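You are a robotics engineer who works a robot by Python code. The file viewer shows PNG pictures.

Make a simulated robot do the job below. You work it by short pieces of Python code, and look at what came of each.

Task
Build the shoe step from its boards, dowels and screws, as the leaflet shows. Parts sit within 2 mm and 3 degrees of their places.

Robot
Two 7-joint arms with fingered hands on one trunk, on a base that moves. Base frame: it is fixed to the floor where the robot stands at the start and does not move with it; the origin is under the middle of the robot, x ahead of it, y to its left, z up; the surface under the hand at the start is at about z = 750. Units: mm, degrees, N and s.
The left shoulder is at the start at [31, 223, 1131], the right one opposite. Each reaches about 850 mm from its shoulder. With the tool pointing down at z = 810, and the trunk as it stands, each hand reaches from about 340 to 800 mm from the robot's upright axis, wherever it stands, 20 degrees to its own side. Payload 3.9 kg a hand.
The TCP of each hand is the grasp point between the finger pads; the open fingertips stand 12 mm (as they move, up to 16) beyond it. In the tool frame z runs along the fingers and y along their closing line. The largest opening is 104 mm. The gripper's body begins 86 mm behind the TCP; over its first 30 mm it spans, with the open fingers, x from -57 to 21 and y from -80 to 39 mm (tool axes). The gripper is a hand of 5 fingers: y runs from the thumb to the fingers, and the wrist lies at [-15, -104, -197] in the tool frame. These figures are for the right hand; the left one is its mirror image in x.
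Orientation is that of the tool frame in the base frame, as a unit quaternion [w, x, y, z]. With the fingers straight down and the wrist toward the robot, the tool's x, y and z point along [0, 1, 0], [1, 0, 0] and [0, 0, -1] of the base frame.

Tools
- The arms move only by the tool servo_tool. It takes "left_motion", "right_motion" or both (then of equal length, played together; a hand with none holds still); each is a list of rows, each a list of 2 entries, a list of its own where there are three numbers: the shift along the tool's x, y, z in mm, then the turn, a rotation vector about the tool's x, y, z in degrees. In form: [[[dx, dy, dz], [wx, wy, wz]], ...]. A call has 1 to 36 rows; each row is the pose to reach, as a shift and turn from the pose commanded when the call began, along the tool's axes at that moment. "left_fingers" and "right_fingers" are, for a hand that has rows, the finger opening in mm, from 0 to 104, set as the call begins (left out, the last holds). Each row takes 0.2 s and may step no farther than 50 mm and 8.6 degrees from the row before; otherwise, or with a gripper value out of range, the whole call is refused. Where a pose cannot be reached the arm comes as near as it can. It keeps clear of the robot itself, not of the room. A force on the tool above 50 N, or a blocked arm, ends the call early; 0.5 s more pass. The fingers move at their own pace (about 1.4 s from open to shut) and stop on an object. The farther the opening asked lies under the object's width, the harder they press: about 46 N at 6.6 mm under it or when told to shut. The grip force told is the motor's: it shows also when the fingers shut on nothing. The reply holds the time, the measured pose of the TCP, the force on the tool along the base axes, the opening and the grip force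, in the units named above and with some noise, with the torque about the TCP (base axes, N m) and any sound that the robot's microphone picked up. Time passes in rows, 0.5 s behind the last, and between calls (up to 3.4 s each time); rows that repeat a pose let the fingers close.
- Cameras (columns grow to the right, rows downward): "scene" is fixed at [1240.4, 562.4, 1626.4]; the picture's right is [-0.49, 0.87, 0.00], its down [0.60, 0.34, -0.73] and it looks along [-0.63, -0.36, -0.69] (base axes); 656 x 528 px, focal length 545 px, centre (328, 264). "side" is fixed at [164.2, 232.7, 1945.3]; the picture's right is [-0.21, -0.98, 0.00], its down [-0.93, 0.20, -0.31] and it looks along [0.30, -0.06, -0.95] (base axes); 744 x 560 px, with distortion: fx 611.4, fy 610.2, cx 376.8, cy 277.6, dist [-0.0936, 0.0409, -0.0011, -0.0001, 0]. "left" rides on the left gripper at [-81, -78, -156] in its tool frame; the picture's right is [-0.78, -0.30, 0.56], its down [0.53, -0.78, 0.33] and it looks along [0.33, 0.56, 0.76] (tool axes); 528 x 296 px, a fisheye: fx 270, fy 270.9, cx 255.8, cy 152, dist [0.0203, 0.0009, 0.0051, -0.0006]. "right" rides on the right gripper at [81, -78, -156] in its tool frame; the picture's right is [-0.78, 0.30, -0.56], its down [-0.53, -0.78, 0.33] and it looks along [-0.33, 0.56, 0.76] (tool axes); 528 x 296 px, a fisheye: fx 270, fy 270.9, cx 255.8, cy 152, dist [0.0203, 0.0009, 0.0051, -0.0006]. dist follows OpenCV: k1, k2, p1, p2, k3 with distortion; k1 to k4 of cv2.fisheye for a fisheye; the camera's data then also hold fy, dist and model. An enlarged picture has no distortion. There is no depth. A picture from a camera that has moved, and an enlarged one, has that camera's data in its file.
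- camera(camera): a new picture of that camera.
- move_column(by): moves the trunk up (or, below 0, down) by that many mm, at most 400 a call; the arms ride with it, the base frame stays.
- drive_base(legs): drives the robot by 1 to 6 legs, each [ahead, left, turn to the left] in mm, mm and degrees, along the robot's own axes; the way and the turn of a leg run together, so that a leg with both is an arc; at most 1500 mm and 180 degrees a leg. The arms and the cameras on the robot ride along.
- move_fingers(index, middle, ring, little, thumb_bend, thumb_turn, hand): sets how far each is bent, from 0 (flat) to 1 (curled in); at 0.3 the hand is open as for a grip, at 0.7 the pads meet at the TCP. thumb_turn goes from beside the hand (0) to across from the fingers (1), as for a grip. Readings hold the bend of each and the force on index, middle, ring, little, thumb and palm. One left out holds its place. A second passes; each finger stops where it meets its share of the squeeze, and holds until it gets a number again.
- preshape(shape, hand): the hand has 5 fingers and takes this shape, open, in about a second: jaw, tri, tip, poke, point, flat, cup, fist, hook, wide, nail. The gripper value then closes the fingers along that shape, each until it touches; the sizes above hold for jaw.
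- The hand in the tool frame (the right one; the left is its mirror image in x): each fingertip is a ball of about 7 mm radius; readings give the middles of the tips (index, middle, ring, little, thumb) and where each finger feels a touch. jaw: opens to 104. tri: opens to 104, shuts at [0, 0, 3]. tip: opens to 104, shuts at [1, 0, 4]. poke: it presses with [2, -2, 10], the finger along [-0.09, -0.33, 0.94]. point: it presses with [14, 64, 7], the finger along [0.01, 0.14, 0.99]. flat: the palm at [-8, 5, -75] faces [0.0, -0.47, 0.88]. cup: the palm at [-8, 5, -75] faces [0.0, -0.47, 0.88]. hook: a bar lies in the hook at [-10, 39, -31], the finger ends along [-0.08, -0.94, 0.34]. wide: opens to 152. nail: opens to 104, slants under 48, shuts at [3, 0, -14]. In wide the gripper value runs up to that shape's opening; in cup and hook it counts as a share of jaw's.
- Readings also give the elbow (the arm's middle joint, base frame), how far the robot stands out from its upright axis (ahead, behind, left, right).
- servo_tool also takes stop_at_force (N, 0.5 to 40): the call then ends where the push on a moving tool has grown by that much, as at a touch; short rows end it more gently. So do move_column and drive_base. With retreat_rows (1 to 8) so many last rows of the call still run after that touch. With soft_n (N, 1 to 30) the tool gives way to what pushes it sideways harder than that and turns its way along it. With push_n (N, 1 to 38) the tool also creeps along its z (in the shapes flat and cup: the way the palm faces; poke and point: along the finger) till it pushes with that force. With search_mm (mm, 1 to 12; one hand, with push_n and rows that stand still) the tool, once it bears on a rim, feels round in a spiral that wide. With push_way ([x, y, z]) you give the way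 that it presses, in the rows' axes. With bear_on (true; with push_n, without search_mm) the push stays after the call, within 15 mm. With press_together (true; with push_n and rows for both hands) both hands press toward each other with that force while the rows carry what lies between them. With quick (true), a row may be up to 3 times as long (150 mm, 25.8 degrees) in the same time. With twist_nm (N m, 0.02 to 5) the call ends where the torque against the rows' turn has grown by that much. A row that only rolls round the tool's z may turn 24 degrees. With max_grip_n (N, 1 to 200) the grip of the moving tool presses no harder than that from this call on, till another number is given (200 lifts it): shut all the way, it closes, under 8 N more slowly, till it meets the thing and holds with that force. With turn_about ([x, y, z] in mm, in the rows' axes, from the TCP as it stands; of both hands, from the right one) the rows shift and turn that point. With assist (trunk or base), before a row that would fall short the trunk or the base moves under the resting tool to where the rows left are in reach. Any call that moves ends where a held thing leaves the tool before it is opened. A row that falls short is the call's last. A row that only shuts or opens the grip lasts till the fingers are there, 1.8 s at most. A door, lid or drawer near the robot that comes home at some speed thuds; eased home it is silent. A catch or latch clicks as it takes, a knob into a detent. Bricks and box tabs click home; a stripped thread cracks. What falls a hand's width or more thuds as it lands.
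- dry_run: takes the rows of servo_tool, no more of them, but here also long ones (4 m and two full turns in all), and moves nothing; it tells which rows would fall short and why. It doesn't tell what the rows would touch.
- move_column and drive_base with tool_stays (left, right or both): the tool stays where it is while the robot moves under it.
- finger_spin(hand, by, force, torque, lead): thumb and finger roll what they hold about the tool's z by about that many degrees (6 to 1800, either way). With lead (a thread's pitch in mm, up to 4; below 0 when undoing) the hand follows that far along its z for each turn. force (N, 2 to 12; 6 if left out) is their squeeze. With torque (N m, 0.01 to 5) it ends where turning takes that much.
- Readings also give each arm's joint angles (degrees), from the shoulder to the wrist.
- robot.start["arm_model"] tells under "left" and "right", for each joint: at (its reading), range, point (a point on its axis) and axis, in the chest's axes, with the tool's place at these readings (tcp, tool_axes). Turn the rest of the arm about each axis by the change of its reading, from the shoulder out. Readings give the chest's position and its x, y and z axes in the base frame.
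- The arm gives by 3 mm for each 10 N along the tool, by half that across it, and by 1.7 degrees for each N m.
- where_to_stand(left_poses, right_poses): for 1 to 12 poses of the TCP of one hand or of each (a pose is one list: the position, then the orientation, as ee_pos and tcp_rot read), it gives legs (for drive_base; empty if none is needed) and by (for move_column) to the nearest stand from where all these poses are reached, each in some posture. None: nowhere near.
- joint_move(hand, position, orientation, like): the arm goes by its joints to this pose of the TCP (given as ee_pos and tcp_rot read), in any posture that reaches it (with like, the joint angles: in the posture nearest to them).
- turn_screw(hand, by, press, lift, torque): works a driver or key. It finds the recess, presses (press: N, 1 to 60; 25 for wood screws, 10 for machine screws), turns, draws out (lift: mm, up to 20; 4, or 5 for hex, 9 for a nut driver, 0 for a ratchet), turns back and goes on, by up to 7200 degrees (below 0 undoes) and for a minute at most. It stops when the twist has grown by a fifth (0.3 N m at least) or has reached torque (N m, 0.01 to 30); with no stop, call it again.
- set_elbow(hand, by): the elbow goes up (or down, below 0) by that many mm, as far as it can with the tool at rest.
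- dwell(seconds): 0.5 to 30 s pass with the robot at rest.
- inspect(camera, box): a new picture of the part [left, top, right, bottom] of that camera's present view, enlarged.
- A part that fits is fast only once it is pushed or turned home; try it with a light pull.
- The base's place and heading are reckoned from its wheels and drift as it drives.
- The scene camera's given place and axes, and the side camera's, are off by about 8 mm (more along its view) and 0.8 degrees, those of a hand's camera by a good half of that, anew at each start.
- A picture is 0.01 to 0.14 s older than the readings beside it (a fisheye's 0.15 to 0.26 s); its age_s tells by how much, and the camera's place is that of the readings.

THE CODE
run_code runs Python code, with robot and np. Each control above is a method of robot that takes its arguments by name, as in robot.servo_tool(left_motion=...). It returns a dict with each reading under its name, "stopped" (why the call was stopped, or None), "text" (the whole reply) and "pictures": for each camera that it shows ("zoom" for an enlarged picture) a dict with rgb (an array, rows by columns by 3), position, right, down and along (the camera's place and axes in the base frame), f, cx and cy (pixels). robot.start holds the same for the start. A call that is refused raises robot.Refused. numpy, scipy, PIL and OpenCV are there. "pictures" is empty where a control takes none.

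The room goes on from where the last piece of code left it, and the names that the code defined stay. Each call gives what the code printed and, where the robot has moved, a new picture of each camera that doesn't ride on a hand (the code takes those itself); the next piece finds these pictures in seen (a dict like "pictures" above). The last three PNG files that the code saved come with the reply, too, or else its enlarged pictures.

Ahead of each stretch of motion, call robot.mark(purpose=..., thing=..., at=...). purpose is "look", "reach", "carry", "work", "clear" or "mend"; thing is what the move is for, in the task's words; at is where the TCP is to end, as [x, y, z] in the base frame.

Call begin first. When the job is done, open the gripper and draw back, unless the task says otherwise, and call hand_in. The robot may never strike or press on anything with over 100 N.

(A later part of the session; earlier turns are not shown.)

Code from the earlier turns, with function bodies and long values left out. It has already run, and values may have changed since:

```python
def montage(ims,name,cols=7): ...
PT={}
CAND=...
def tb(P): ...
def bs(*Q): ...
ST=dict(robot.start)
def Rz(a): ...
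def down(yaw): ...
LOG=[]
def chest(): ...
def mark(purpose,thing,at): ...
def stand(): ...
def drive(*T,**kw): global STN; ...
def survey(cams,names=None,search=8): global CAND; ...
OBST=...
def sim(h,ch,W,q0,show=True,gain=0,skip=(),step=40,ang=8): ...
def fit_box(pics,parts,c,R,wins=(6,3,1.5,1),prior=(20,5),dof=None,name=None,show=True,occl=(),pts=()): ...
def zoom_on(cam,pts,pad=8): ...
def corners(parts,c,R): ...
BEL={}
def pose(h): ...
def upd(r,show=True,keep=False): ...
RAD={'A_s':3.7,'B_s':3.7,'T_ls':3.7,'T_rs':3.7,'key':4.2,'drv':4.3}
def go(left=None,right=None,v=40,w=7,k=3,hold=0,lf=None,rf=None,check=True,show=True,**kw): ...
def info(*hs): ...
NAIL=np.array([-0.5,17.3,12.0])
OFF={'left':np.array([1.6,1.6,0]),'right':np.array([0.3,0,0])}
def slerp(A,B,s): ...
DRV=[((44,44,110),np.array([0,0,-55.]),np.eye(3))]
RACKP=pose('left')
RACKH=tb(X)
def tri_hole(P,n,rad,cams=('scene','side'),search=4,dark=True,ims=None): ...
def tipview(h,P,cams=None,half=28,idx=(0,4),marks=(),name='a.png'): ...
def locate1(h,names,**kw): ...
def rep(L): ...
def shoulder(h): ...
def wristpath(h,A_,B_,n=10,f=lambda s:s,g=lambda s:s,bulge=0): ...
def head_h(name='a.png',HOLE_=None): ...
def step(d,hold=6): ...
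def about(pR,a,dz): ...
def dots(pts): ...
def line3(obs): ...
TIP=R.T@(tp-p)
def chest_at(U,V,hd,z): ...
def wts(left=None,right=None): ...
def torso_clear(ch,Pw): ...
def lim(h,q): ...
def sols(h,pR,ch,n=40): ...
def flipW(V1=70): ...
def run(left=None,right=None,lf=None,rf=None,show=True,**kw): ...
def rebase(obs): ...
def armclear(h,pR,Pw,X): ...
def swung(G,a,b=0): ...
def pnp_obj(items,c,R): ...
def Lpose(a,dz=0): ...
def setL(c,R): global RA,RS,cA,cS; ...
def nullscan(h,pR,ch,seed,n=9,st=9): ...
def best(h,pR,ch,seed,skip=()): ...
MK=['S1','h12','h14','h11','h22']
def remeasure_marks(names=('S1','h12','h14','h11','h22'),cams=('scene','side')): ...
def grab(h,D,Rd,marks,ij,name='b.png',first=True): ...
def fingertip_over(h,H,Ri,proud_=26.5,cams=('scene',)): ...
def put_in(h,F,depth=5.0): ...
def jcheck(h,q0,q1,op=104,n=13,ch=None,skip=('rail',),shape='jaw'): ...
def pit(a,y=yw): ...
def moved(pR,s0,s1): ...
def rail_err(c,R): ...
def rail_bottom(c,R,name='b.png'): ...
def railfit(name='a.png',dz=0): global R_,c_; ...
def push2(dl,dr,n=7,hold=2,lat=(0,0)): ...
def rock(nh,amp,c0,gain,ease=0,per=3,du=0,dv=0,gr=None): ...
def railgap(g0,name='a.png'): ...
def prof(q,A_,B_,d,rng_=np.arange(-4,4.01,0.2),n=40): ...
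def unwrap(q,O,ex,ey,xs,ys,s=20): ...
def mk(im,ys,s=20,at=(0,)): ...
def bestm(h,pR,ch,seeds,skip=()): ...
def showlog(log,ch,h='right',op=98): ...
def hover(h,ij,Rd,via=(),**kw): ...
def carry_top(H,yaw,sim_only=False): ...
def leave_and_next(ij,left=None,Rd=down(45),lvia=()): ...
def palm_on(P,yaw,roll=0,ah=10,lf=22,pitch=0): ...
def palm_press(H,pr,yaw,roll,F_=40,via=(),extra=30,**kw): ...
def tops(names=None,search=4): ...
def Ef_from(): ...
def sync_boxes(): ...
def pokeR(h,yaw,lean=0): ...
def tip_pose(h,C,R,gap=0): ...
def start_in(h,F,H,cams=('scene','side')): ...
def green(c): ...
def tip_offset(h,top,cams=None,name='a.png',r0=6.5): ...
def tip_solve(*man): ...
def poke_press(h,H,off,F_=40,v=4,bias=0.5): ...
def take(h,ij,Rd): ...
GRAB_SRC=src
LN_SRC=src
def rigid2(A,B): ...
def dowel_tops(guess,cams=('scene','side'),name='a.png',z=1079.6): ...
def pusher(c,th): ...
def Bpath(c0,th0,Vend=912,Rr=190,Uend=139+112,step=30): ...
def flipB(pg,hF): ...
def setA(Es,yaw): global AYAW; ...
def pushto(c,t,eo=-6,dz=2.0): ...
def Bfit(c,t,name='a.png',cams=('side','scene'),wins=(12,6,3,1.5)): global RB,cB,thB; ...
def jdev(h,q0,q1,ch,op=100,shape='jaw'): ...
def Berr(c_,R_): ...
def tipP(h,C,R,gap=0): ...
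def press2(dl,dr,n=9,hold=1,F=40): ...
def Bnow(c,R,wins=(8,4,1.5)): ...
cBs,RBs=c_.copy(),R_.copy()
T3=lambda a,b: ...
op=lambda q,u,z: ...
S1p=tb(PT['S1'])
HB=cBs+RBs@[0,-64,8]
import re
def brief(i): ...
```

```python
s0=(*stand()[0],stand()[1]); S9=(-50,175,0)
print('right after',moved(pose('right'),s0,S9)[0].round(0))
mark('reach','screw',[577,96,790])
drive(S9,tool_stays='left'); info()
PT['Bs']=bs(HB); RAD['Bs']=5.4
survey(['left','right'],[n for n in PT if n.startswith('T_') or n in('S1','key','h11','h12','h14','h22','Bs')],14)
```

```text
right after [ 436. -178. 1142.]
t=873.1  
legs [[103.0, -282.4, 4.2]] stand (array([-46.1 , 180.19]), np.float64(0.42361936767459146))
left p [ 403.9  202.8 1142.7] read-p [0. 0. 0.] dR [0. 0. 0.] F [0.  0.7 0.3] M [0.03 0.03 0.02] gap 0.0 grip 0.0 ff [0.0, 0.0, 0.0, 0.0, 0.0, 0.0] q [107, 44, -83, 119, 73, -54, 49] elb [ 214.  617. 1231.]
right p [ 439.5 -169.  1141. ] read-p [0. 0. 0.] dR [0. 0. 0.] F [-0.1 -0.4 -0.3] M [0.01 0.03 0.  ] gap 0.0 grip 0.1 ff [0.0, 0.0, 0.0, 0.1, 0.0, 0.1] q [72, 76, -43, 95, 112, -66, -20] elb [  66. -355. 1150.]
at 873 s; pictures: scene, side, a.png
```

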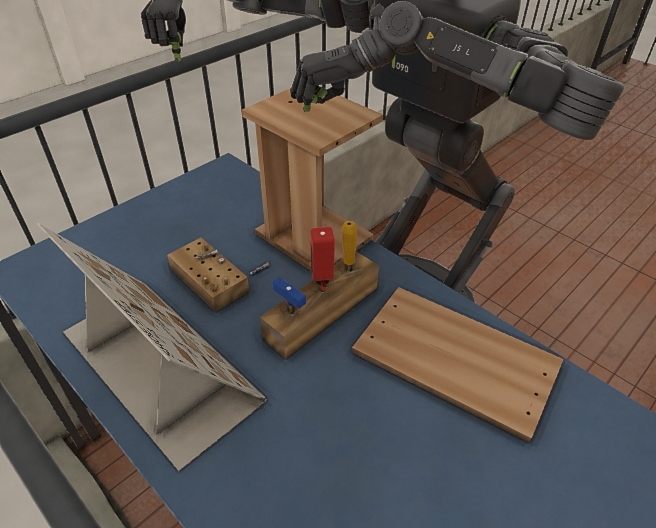

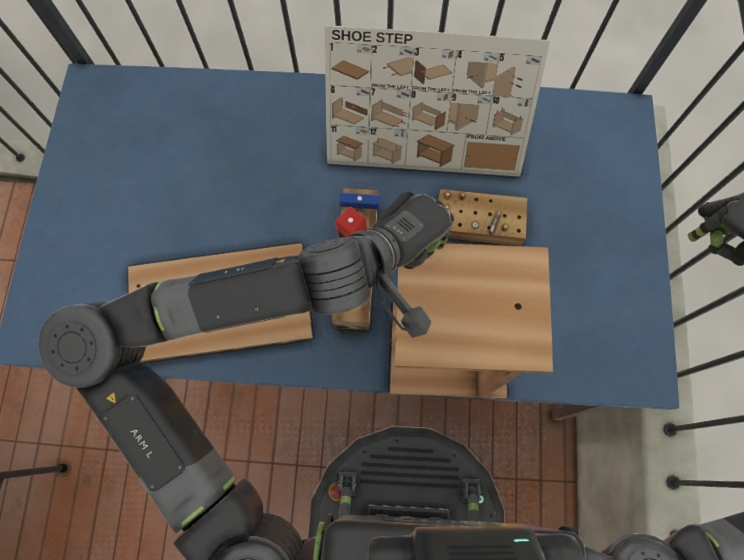

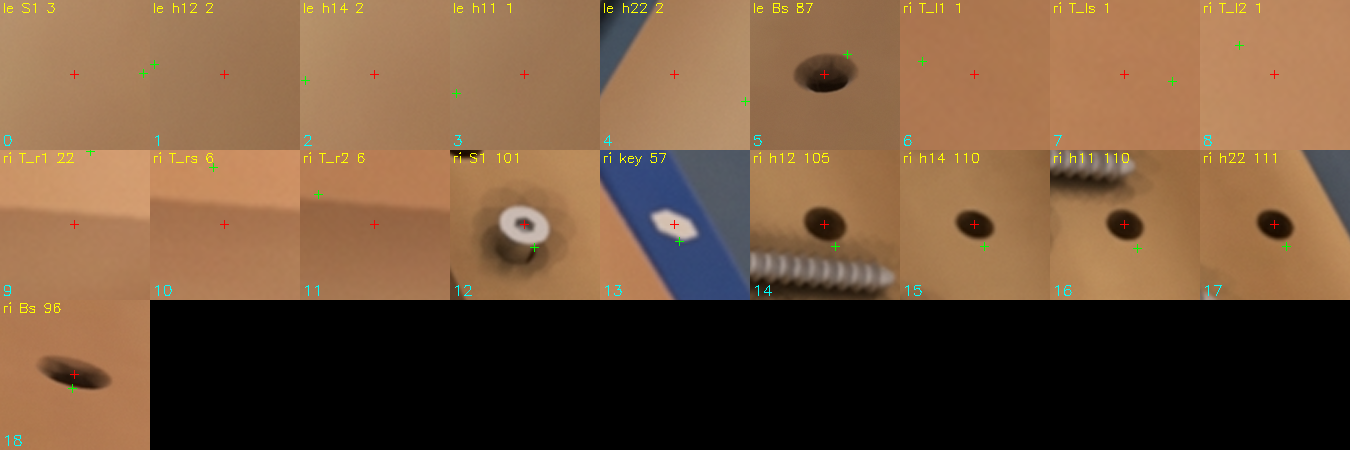

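```python
rebase([CAND[i] for i in (5,12,13,14,15,16,17,18)])
cD0=np.array([496.3,330.9,976.]); RD0=Rz(-42)
cD,RD=fit_box([zoom_on(k,corners(DRV,cD0,RD0),25) for k in('side','scene')],DRV,cD0,RD0,name='a.png',wins=(8,4,2),dof=[1,1,1,0,0,1])
yD=np.degrees(np.arctan2(RD[1,0],RD[0,0])); print(cD,yD)
ch=chest(); Rs=down(38)
Wr=[pose('right'),(np.array([560,-90,1060.]),slerp(pose('right')[1],Rs,0.6)),(np.array([600,20,930.]),Rs),(np.r_[S1p[:2],850]+[3,-5,0],Rs),(np.r_[S1p[:2],815],Rs),(np.r_[S1p[:2],790],Rs)]
OB=OBST.pop('block')
qr,log=sim('right',ch,Wr,np.array(ST['right_joint angles']))
Rdv=down(yD)
Wl=[pose('left'),(np.array([470,300,1130.]),slerp(pose('left')[1],Rdv,0.7)),(np.r_[cD[:2],1030],Rdv),(np.r_[cD[:2],904],Rdv)]
ql,log2=sim('left',ch,Wl,np.array(ST['left_joint angles']),skip=('drv',))
OBST['block']=OB
```

```text
base [-2.99 -5.79  0.04  0.69] res [1.3  0.26 0.38 0.35 0.21 0.44 0.27 0.24] stand (array([-47.38, 173.47]), np.float64(0.46180632051419596))
fit c [495.87 329.54 970.89] axes [[0.7504, -0.6609, 0.0], [0.6609, 0.7504, 0.0], [0.0, 0.0, 1.0]] n/med [(20, 0.31), (4, 0.07)]
[495.87 329.54 970.89] -41.37116485627118
  [ 560.  -90. 1060.] [ 80  48 -55  76  88 -69 -15] err 0.0 elbow [ 205. -281. 1131.] clear (48, 'elbow', 'handrail')
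  [600.  20. 930.] [ 76  30 -65  65  75 -61  -8] err 0.0 elbow [ 260. -195. 1093.] clear (37, 'cam', 'B')
  [580.  91. 850.] [ 69  24 -70  66  66 -53   2] err 0.0 elbow [ 261. -162. 1054.] clear (13, 'fore', 'B')
  [577.  96. 815.] [ 66  22 -71  64  64 -50   1] err 0.0 elbow [ 257. -155. 1039.] clear (23, 'fore', 'B')
  [577.  96. 790.] [ 64  21 -71  61  64 -47  -1] err 0.0 elbow [ 255. -148. 1029.] clear (26, 'cam', 'shelf')
  [ 470.  300. 1130.] [108  46 -85  98  94 -62  15] err 0.0 elbow [ 202.  621. 1236.] clear (90, 'hand', 'B')
  [ 496.  330. 1030.] [ 99  46 -90  94  91 -58   8] err 0.0 elbow [ 211.  620. 1200.] clear (82, 'hand', 'B')
  [496. 330. 904.] [ 88  46 -95  94  80 -45   9] err 0.0 elbow [ 213.  618. 1148.] clear (48, 'cam', 'B')
at 873 s; pictures: a.png
```

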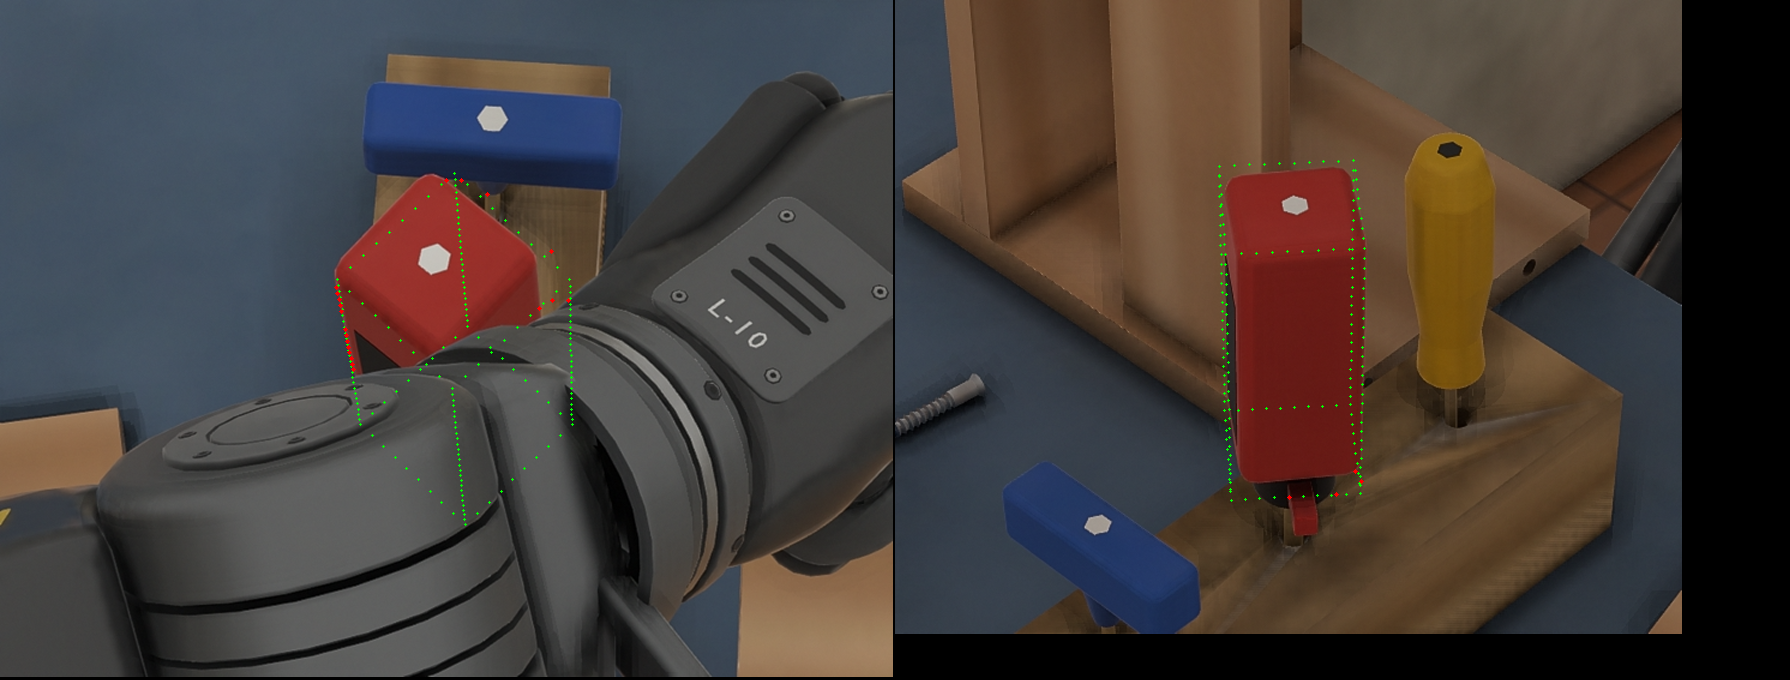

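```python
ims=[]; X,res,_=tri_hole(np.array([497,334,976.]),np.array([0,0,1.]),4.0,search=10,dark=False,ims=ims); print(X,res); montage(ims,'a.png',2)
DT=X
Rs=down(45)
Wr=[(np.array([560,-100,1040.]),slerp(pose('right')[1],Rs,0.6)),(np.array([590,0,890.]),Rs),(np.array([583,75,843.]),Rs),(np.r_[S1p[:2],828],Rs),(np.r_[S1p[:2],790],Rs)]
OB=OBST.pop('block')
qr,log=sim('right',ch,[pose('right')]+Wr,np.array(ST['right_joint angles']),step=20)
OBST['block']=OB
for i in range(128,150):
    t=LOG[i]; print(i,' | '.join(l for l in t.split('\n') if re.search('time|right_ee_pos|right_wrist_force|right_finger_gap|right_shape|right_fingertips|left_ee_pos|left_finger_gap',l) and 'allow' not in l)[:420])
```

```text
[499.15 334.72 976.46] [0.06, 0.06]
  [ 560. -100. 1040.] [ 78  48 -55  73  92 -69 -23] err 0.0 elbow [ 203. -282. 1124.] clear (46, 'elbow', 'handrail')
  [590.   0. 890.] [ 71  32 -64  63  80 -59 -21] err 0.0 elbow [ 249. -204. 1074.] clear (37, 'cam', 'B')
  [583.  75. 843.] [ 68  24 -68  62  74 -53 -14] err 0.0 elbow [ 260. -164. 1052.] clear (22, 'cam', 'shelf')
  [577.  96. 828.] [ 67  22 -69  62  71 -51 -11] err 0.0 elbow [ 260. -154. 1044.] clear (19, 'cam', 'shelf')
  [577.  96. 790.] [ 64  20 -70  57  72 -48 -14] err 0.0 elbow [ 257. -143. 1029.] clear (19, 'cam', 'shelf')
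128 time_s: 372.0 | left_ee_pos: [521.1, 3.2, 1118.6] | left_finger_gap: 24.8 | right_ee_pos: [480.9, -33.1, 1054.7] | right_wrist_force: [-1.4, 1.9, 0.9] | right_finger_gap: 1.4 | right_shape: jaw | right_fingertips: [[6.4, 6.1, 3.0], [-11.5, 5.0, 2.2], [-27.9, 5.6, 0.1], [-42.7, 2.6, -12.5], [-1.6, -17.8, 1.8]]
129 time_s: 375.3 | left_ee_pos: [397.0, 68.8, 1123.8] | left_finger_gap: 24.8 | right_ee_pos: [482.1, -34.4, 1055.4] | right_wrist_force: [-1.9, -1.2, 3.5] | right_finger_gap: 1.4 | right_shape: jaw | right_fingertips: [[5.5, 6.0, 2.0], [-11.1, 5.5, 4.3], [-28.6, 4.6, 0.0], [-42.7, 2.6, -12.5], [-0.9, -19.8, 2.2]]
130 time_s: 377.1 | left_ee_pos: [396.5, 67.1, 1115.6] | left_finger_gap: 24.8 | right_ee_pos: [483.2, -33.9, 1055.2] | right_wrist_force: [1.8, -0.7, 3.0] | right_finger_gap: 1.5 | right_shape: jaw | right_fingertips: [[5.5, 6.0, 2.0], [-10.2, 4.9, 3.9], [-28.6, 4.6, 0.0], [-42.4, 2.9, -12.8], [-0.9, -19.8, 2.2]]
131 time_s: 380.6 | left_ee_pos: [396.6, 67.2, 1115.7] | left_finger_gap: 24.8 | right_ee_pos: [484.9, -35.9, 1054.0] | right_wrist_force: [-0.1, -0.1, 0.1] | right_finger_gap: 41.8 | right_shape: jaw | right_fingertips: [[5.8, 27.6, 3.8], [-11.0, 27.9, 3.7], [-27.4, 27.9, 0.8], [-42.1, 30.7, -12.3], [0.4, -28.8, 3.3]]
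132 time_s: 387.4 | left_ee_pos: [396.6, 67.3, 1115.7] | left_finger_gap: 24.8 | right_ee_pos: [571.6, -224.1, 906.1] | right_wrist_force: [0.1, -0.5, 0.0] | right_finger_gap: 41.8 | right_shape: jaw | right_fingertips: [[5.8, 27.6, 3.8], [-11.0, 27.9, 3.7], [-27.4, 27.9, 0.8], [-42.1, 30.7, -12.3], [0.4, -28.8, 3.3]]
133 time_s: 388.3 | left_ee_pos: [396.6, 67.2, 1115.7] | left_finger_gap: 24.8 | right_ee_pos: [571.3, -224.3, 906.0] | right_wrist_force: [0.9, -0.4, 0.5] | right_finger_gap: 93.6 | right_shape: tip | right_fingertips: [[0.7, 58.5, 2.3], [-9.5, -3.0, -45.2], [-25.5, -7.7, -49.8], [-35.8, -8.9, -56.4], [0.3, -59.1, 2.3]]
134 time_s: 396.8 | left_ee_pos: [396.7, 67.4, 1115.7] | left_finger_gap: 24.8 | right_ee_pos: [588.4, -134.4, 820.7] | right_wrist_force: [0.5, -0.1, 0.0] | right_finger_gap: 17.8 | right_shape: tip | right_fingertips: [[0.4, 14.6, 4.5], [-9.0, -4.2, -46.7], [-25.2, -6.8, -55.2], [-36.0, -8.4, -61.8], [-0.4, -17.2, 2.7]]
135 time_s: 398.1 | left_ee_pos: [396.6, 67.4, 1115.7] | left_finger_gap: 24.8 | right_ee_pos: [589.0, -139.1, 809.2] | right_wrist_force: [-0.4, -1.4, 2.9] | right_finger_gap: 18.2 | right_shape: tip | right_fingertips: [[0.3, 14.8, 3.7], [-9.0, -4.2, -46.7], [-25.2, -6.8, -55.2], [-36.0, -8.4, -61.8], [-0.4, -17.2, 2.7]]
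136 time_s: 399.2 | left_ee_pos: [396.7, 67.5, 1115.7] | left_finger_gap: 24.8 | right_ee_pos: [589.0, -138.7, 809.2] | right_wrist_force: [0.5, -0.3, 0.2] | right_finger_gap: 7.6 | right_shape: tip | right_fingertips: [[0.8, 9.6, 4.1], [-9.0, -4.2, -48.4], [-25.3, -7.1, -57.5], [-35.8, -7.4, -64.3], [0.6, -10.7, 2.3]]
137 time_s: 401.7 | left_ee_pos: [397.3, 70.3, 1115.7] | left_finger_gap: 24.8 | right_ee_pos: [591.2, -140.5, 854.4] | right_wrist_force: [-0.1, 0.3, -0.4] | right_finger_gap: 0.0 | right_shape: tip | right_fingertips: [[1.2, 5.8, 4.4], [-9.4, -3.4, -46.8], [-24.8, -7.8, -55.0], [-36.3, -7.1, -62.1], [0.0, -6.9, 3.2]]
138 time_s: 402.6 | left_ee_pos: [397.1, 68.2, 1115.8] | left_finger_gap: 24.8 | right_ee_pos: [590.7, -139.7, 854.9] | right_wrist_force: [0.1, -0.3, -0.8] | right_finger_gap: 96.0 | right_shape: nail | right_fingertips: [[-0.3, 52.5, 3.7], [-9.4, -3.4, -46.8], [-24.4, -6.6, -56.4], [-36.3, -7.1, -62.1], [0.0, -54.9, 2.7]]
139 time_s: 405.5 | left_ee_pos: [398.6, 69.5, 1112.8] | left_finger_gap: 24.9 | right_ee_pos: [626.2, -118.7, 824.7] | right_wrist_force: [0.0, 1.0, -0.3] | right_finger_gap: 20.4 | right_shape: nail | right_fingertips: [[2.7, 17.2, -14.2], [-9.4, -3.4, -46.8], [-25.5, -7.5, -54.5], [-36.2, -7.2, -61.5], [2.1, -19.0, -14.7]]
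140 time_s: 407.0 | left_ee_pos: [398.7, 69.4, 1112.6] | left_finger_gap: 24.9 | right_ee_pos: [629.2, -118.1, 793.9] | right_wrist_force: [-0.4, 0.2, 0.4] | right_finger_gap: 20.4 | right_shape: nail | right_fingertips: [[3.6, 17.6, -14.1], [-9.4, -3.4, -46.8], [-25.5, -7.5, -54.5], [-36.2, -7.2, -61.5], [2.1, -19.0, -14.7]]
141 time_s: 408.6 | left_ee_pos: [398.7, 69.6, 1112.6] | left_finger_gap: 24.9 | right_ee_pos: [628.4, -120.0, 790.0] | right_wrist_force: [2.2, 0.5, 3.2] | right_finger_gap: 20.9 | right_shape: nail | right_fingertips: [[3.6, 17.6, -14.1], [-9.4, -3.4, -46.8], [-25.5, -7.5, -54.5], [-36.2, -7.2, -61.5], [2.1, -19.0, -14.7]]
142 time_s: 412.2 | left_ee_pos: [398.4, 69.6, 1112.8] | left_finger_gap: 24.9 | right_ee_pos: [629.1, -119.2, 789.7] | right_wrist_force: [-0.9, 1.4, 4.9] | right_finger_gap: 4.4 | right_shape: nail | right_fingertips: [[3.8, 6.4, -13.8], [-7.8, -2.8, -56.5], [-25.1, -5.7, -63.2], [-36.4, -6.5, -68.8], [3.3, -10.7, -16.3]]
143 time_s: 414.8 | left_ee_pos: [398.6, 69.4, 1112.3] | left_finger_gap: 24.3 | right_ee_pos: [628.1, -121.2, 844.5] | right_wrist_force: [0.3, 0.0, 0.3] | right_finger_gap: 3.7 | right_shape: nail | right_fingertips: [[3.8, 6.4, -13.8], [-8.6, -2.6, -53.5], [-25.4, -6.2, -60.6], [-37.2, -7.2, -66.9], [1.8, -11.1, -15.5]]
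144 time_s: 421.1 | left_ee_pos: [398.4, 69.4, 1112.3] | left_finger_gap: 24.1 | right_ee_pos: [479.8, 93.6, 1112.8] | right_wrist_force: [-0.9, -0.2, 0.5] | right_finger_gap: 2.4 | right_shape: nail | right_fingertips: [[4.3, 7.4, -12.4], [-8.6, -2.6, -53.5], [-25.4, -6.2, -60.6], [-35.7, -6.7, -66.4], [2.4, -11.3, -15.2]]
145 time_s: 422.6 | left_ee_pos: [397.1, 68.2, 1111.6] | left_finger_gap: 24.1 | right_ee_pos: [484.1, 93.7, 1098.8] | right_wrist_force: [0.0, -0.2, -0.4] | right_finger_gap: 2.3 | right_shape: nail | right_fingertips: [[4.3, 7.0, -13.9], [-8.6, -2.6, -53.5], [-25.4, -6.2, -60.6], [-35.7, -6.7, -66.4], [2.4, -11.3, -15.2]]
146 time_s: 424.9 | left_ee_pos: [397.1, 68.0, 1111.7] | left_finger_gap: 24.1 | right_ee_pos: [479.8, 94.6, 1085.0] | right_wrist_force: [0.5, 0.2, 0.4] | right_finger_gap: 2.2 | right_shape: nail | right_fingertips: [[4.0, 6.9, -12.7], [-8.6, -2.6, -53.5], [-25.4, -6.2, -60.6], [-35.7, -6.7, -66.4], [1.6, -10.8, -15.7]]
147 time_s: 426.0 | left_ee_pos: [397.1, 68.0, 1111.7] | left_finger_gap: 24.1 | right_ee_pos: [480.1, 94.4, 1083.3] | right_wrist_force: [-0.3, -0.4, -0.1] | right_finger_gap: 23.7 | right_shape: nail | right_fingertips: [[3.5, 19.8, -13.4], [-7.7, -3.6, -49.1], [-25.2, -6.4, -57.7], [-36.2, -8.4, -64.9], [1.9, -19.7, -15.0]]
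148 time_s: 429.9 | left_ee_pos: [397.0, 67.9, 1111.9] | left_finger_gap: 24.4 | right_ee_pos: [452.7, -125.5, 1060.9] | right_wrist_force: [0.8, -0.7, 0.0] | right_finger_gap: 39.8 | right_shape: nail | right_fingertips: [[1.9, 26.9, -12.9], [-7.8, -3.3, -47.2], [-24.8, -7.1, -56.3], [-36.1, -8.1, -62.3], [0.8, -27.9, -15.3]]
149 time_s: 430.8 | left_ee_pos: [397.0, 67.9, 1111.8] | left_finger_gap: 24.4 | right_ee_pos: [453.0, -126.4, 1061.2] | right_wrist_force: [0.7, -0.5, -0.3] | right_finger_gap: 94.5 | right_shape: jaw | right_fingertips: [[7.0, 57.6, 3.3], [-11.9, 53.6, 4.9], [-29.2, 50.6, 1.9], [-42.3, 49.3, -15.1], [0.5, -57.5, 2.4]]
at 873 s; pictures: a.png
```

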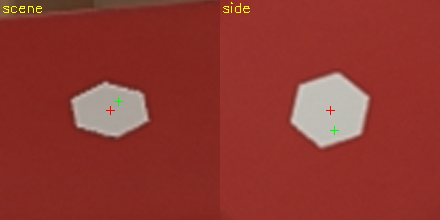

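```python
mark('reach','screw',[*S1p[:2],790])
upd(robot.preshape(shape='nail',hand='right')); upd(robot.preshape(shape='jaw',hand='left'))
NOFF=np.array([2.7,-0.7,0])
Rs=down(44); hv=np.r_[S1p[:2],824]-Rs@NOFF
Wr=[(np.array([560,-100,1040.]),slerp(pose('right')[1],Rs,0.6)),(np.array([592,0,890.]),Rs),(np.array([584,75,843.]),Rs),(hv,Rs)]
Rdv=down(-42); pD=np.array([497.8,332.9,904.])+Rdv@[0,0.7,0]
Wl=[(np.array([470,300,1125.]),slerp(pose('left')[1],Rdv,0.7)),(pD+[1,1,150],Rdv),(pD+[1,1,100],Rdv)]
go(left=Wl,right=Wr,v=38,rf=20,lf=90)
BEL.pop('right',None); locate1('right',MK,save_as='b.png',search=6); print(ST['right_fingertips'])
tipview('right',S1p,half=40,marks=[S1p])
```

```text
t=874.0  
t=875.0  
t=879.4  
left p [ 499.3  333.4 1004. ] read-p [1.7 0.3 1.9] dR [-0.2  0.3  0.1] F [0.6 0.6 0.1] M [ 0.01  0.   -0.01] gap 93.0 grip 0.0 ff [0.0, 0.0, 0.1, 0.0, 0.0, 0.1] q [97, 46, -90, 93, 90, -56, 6] elb [ 211.  619. 1184.]
right p [579.4  94.2 824. ] read-p [ 0.4 -1.5  0.4] dR [-0.  -0.1 -0. ] F [-0.2  0.8  0.8] M [ 0.01 -0.01  0.01] gap 20.4 grip 0.0 ff [0.0, 0.0, 0.0, 0.0, 0.0, 0.0] q [67, 23, -69, 62, 70, -52, -10] elb [ 260. -155. 1041.]
pnp right off the reading [ 0.3  -0.24 -0.5   0.03  0.   -0.04] res [0.16 0.15]
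right at [580.07  92.48 823.9 ]
[[3.2, 17.6, -14.8], [-8.0, -3.7, -46.4], [-25.7, -6.9, -54.8], [-37.1, -7.8, -61.6], [3.2, -17.9, -15.7]]
at 879 s; pictures: scene, side, b.png, a.png
```

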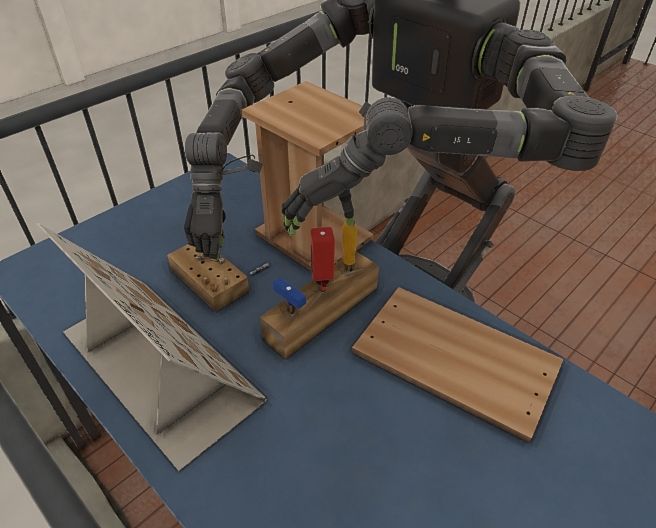

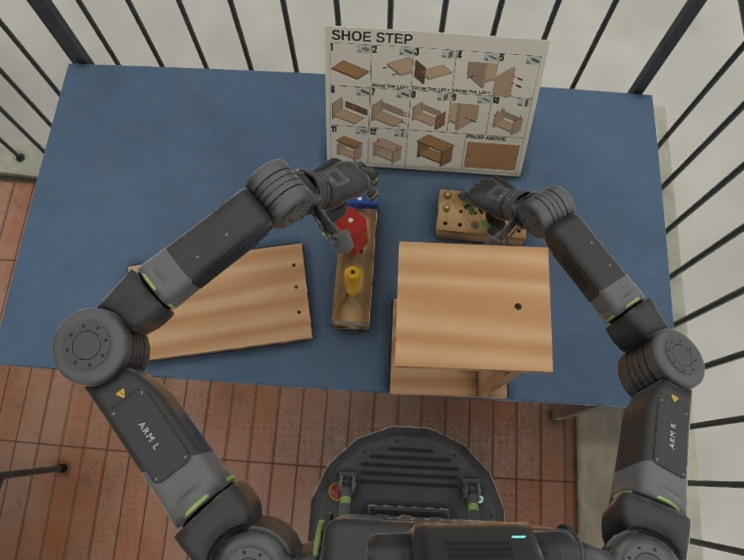

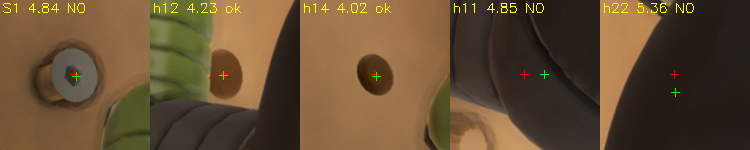

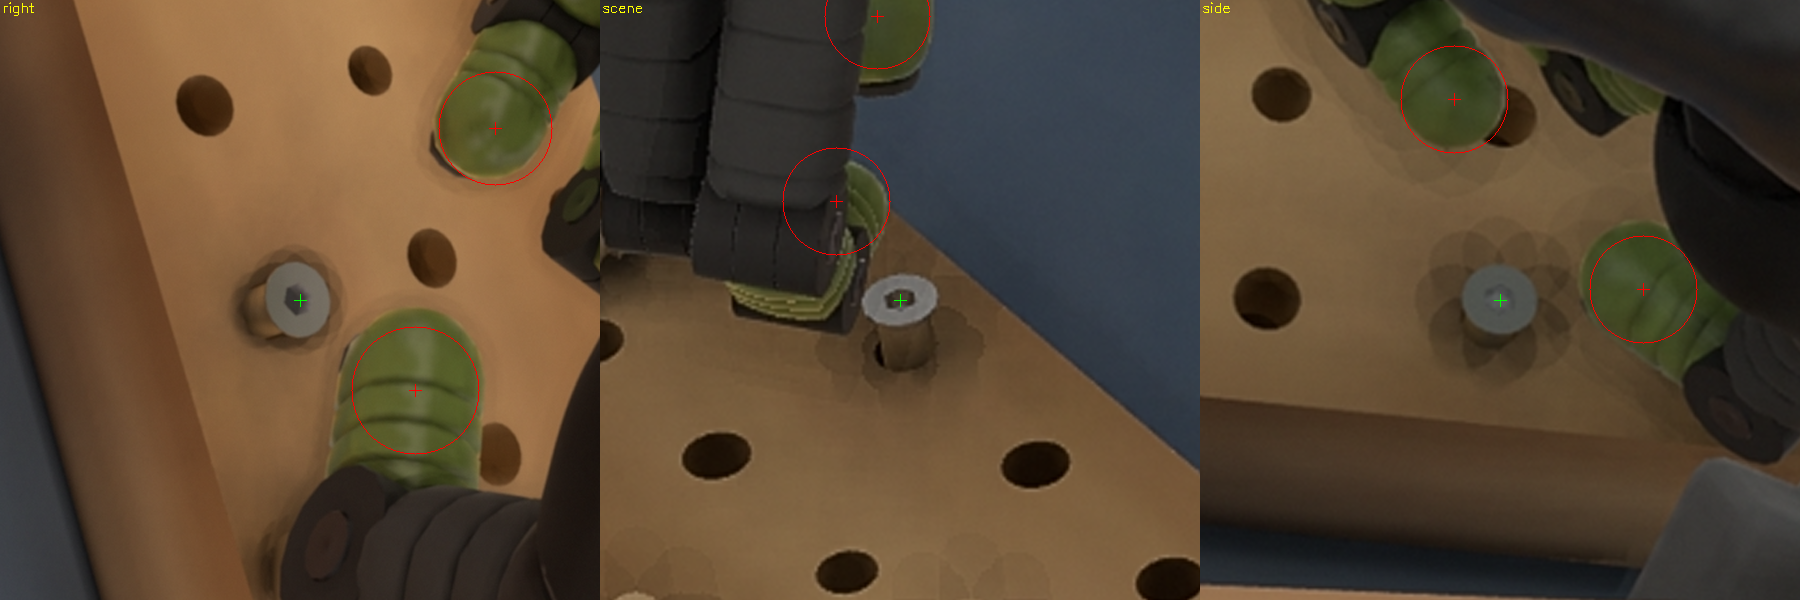

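```python
Rs2=down(38); NOFF=np.array([3.0,-0.5,0]); S1c=np.array([577.0,95.9,805.1])
tg=lambda z:(np.r_[S1c[:2],z]-Rs2@NOFF,Rs2)
go(right=[tg(806),tg(793.5)],v=9,w=3,k=2,hold=1)
BEL.pop('right',None); locate1('right',MK,search=6); p,R=pose('right'); T=np.array(ST['right_fingertips']); print('screw in hand',(R.T@(S1c-p)).round(1),T[[0,4]],ST.get('right_touch'))
tipview('right',S1c,half=40,marks=[S1c])
```

```text
t=880.9  
right p [579.2  93.8 793.5] read-p [-1.2  1.2 -0. ] dR [-0.1  0.3  0.2] F [-1.3 -0.2  0. ] M [-0.01 -0.01 -0.02] gap 20.4 grip 0.0 ff [0.0, 0.0, 0.1, 0.0, 0.1, 0.0] q [65, 21, -71, 61, 64, -48, -2] elb [ 256. -145. 1030.]
too few sightings
screw in hand [  1.3  -0.3 -11.6] [[  3.2  17.6 -14.8]
 [  3.2 -17.9 -15.7]] [[1.2, 6.2, 10.3], None, None, None, None]
at 881 s; pictures: scene, side, a.png
```

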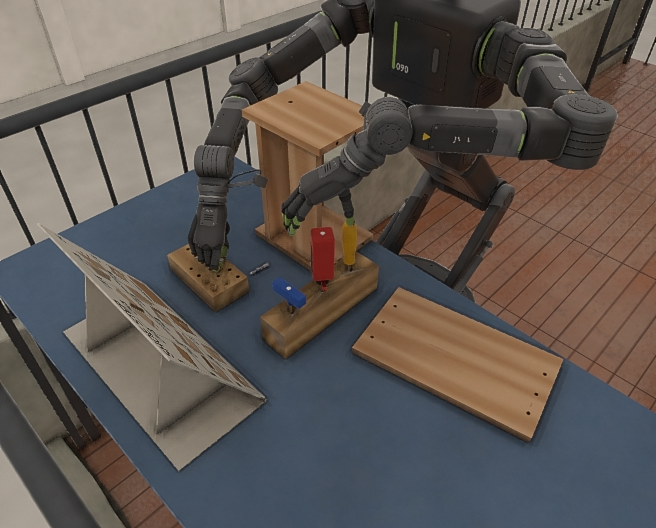

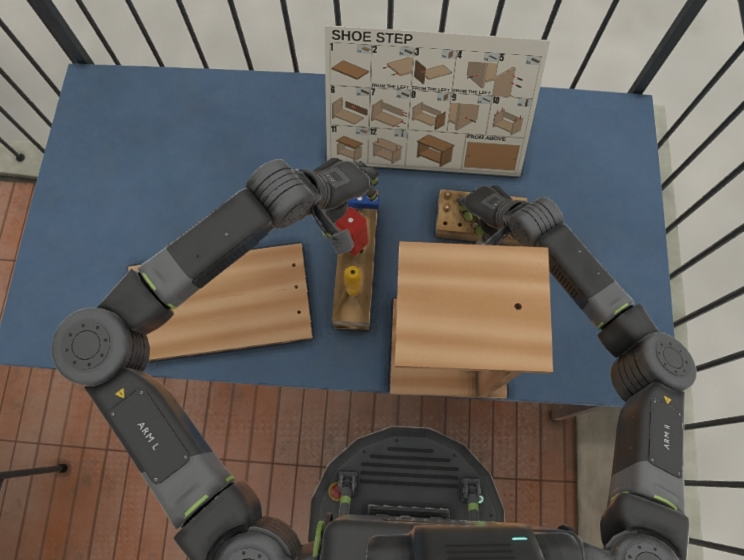

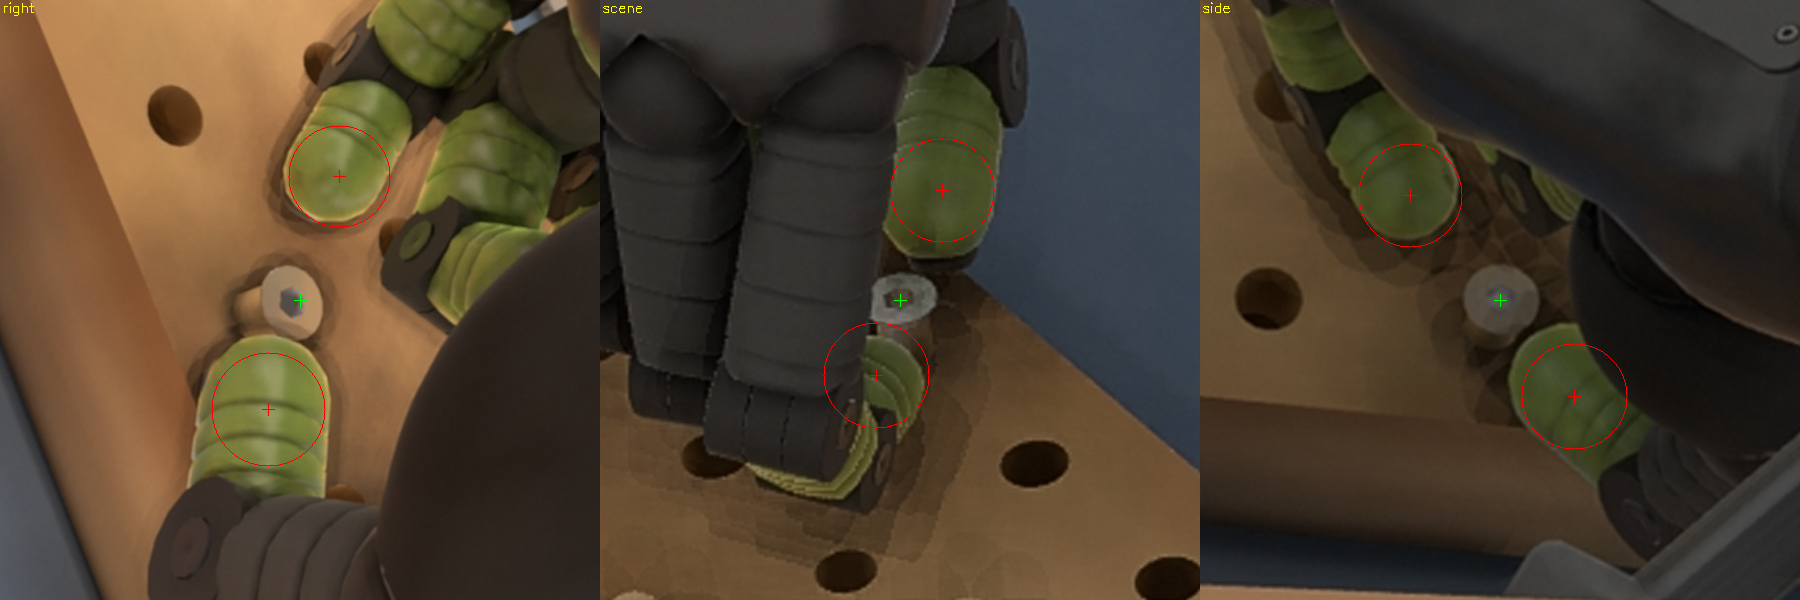

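```python
z0=[[0,0,0],[0,0,0]]
r=upd(robot.servo_tool(right_motion=[z0]*5,push_n=3)); info('right')
r=upd(robot.servo_tool(right_motion=[z0]*5,push_n=3,right_fingers=0,max_grip_n=5)); info('right'); print(ST['right_fingertips'],ST.get('right_touch'))
tipview('right',S1c,half=40,marks=[S1c])
```

```text
t=882.4  {'left_mean force': [-0.14, -0.07, 0.04], 'right_mean force': [-0.08, 0.11, 0.83], 'right_touch': [[6.1, 16.0, -7.8], None, None, None, None]}
right p [578.9  96.2 788.1] read-p [0. 0. 0.] dR [0. 0. 0.] F [ 0.5 -1.1  3.3] M [ 0.03 -0.03 -0.02] gap 20.4 grip 0.1 ff [2.7, 0.0, 0.0, 0.0, 0.0, 0.0] q [64, 21, -71, 60, 64, -47, -2] elb [ 255. -144. 1027.]
t=884.3  {'left_mean force': [0.27, -0.07, 0.29], 'right_mean force': [0.12, 0.5, 2.94], 'right_touch': [[3.8, 7.8, -11.6], None, None, None, [0.9, -6.7, -14.8]]}
right p [579.3  96.  788. ] read-p [0. 0. 0.] dR [0. 0. 0.] F [0.  0.  4.1] M [ 0.05 -0.03  0.  ] gap 6.1 grip 5.3 ff [6.5, 0.1, 0.0, 0.0, 4.4, 0.0] q [64, 21, -71, 60, 64, -47, -2] elb [ 256. -143. 1027.]
[[4.8, 7.6, -14.5], [-8.5, -3.8, -55.5], [-25.1, -6.8, -63.4], [-36.1, -7.2, -68.9], [3.1, -12.0, -15.2]] [[3.8, 7.8, -11.6], None, None, None, [0.9, -6.7, -14.8]]
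at 884 s; pictures: scene, side, a.png
```

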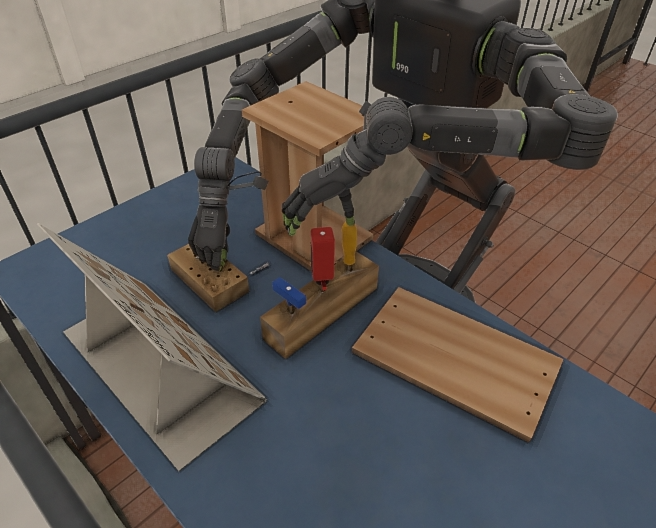

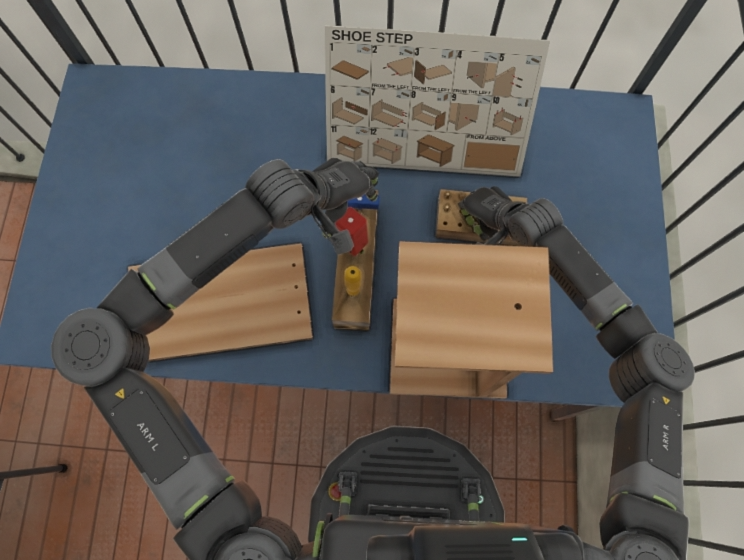

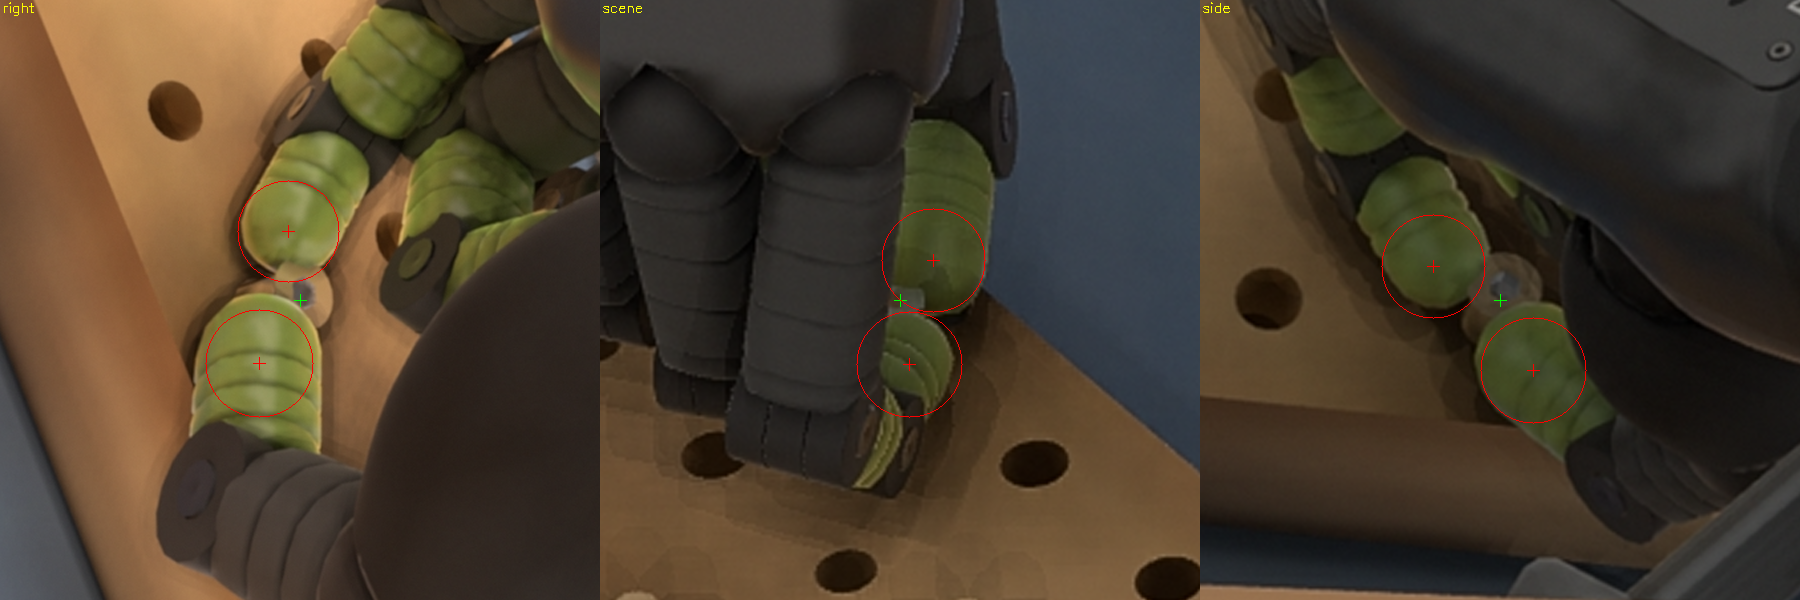

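```python
mark('mend','screw',pose('right')[0])
r=upd(robot.servo_tool(right_motion=[[[0,0,-1],[0,0,0]],[[0,0,-2.5],[0,0,0]],[[-2.2,-0.5,-2.5],[0,0,0]],[[-2.2,-0.5,-2.5],[0,0,0]],[[-2.2,-0.5,-1.0],[0,0,0]]],right_fingers=15)); info('right')
p,R=pose('right'); print('screw in hand',(R.T@(S1c-p)).round(1),ST['right_fingertips'])
tipview('right',S1c,half=40,marks=[S1c])
```

```text
t=886.4  {'right_touch': [[5.2, 18.1, -6.6], None, None, None, None]}
right p [580.4  95.  789. ] read-p [0. 0. 0.] dR [0. 0. 0.] F [0.6 0.2 1.2] M [ 0.03 -0.02  0.  ] gap 14.8 grip 0.1 ff [1.8, 0.0, 0.0, 0.0, 0.0, 0.1] q [64, 21, -70, 60, 65, -47, -3] elb [ 255. -144. 1027.]
screw in hand [  2.9  -2.2 -16.1] [[2.7, 14.2, -14.2], [-8.6, -3.7, -48.1], [-24.5, -7.0, -57.1], [-37.2, -7.2, -65.0], [1.9, -14.4, -15.9]]
at 887 s; pictures: scene, side, a.png
```

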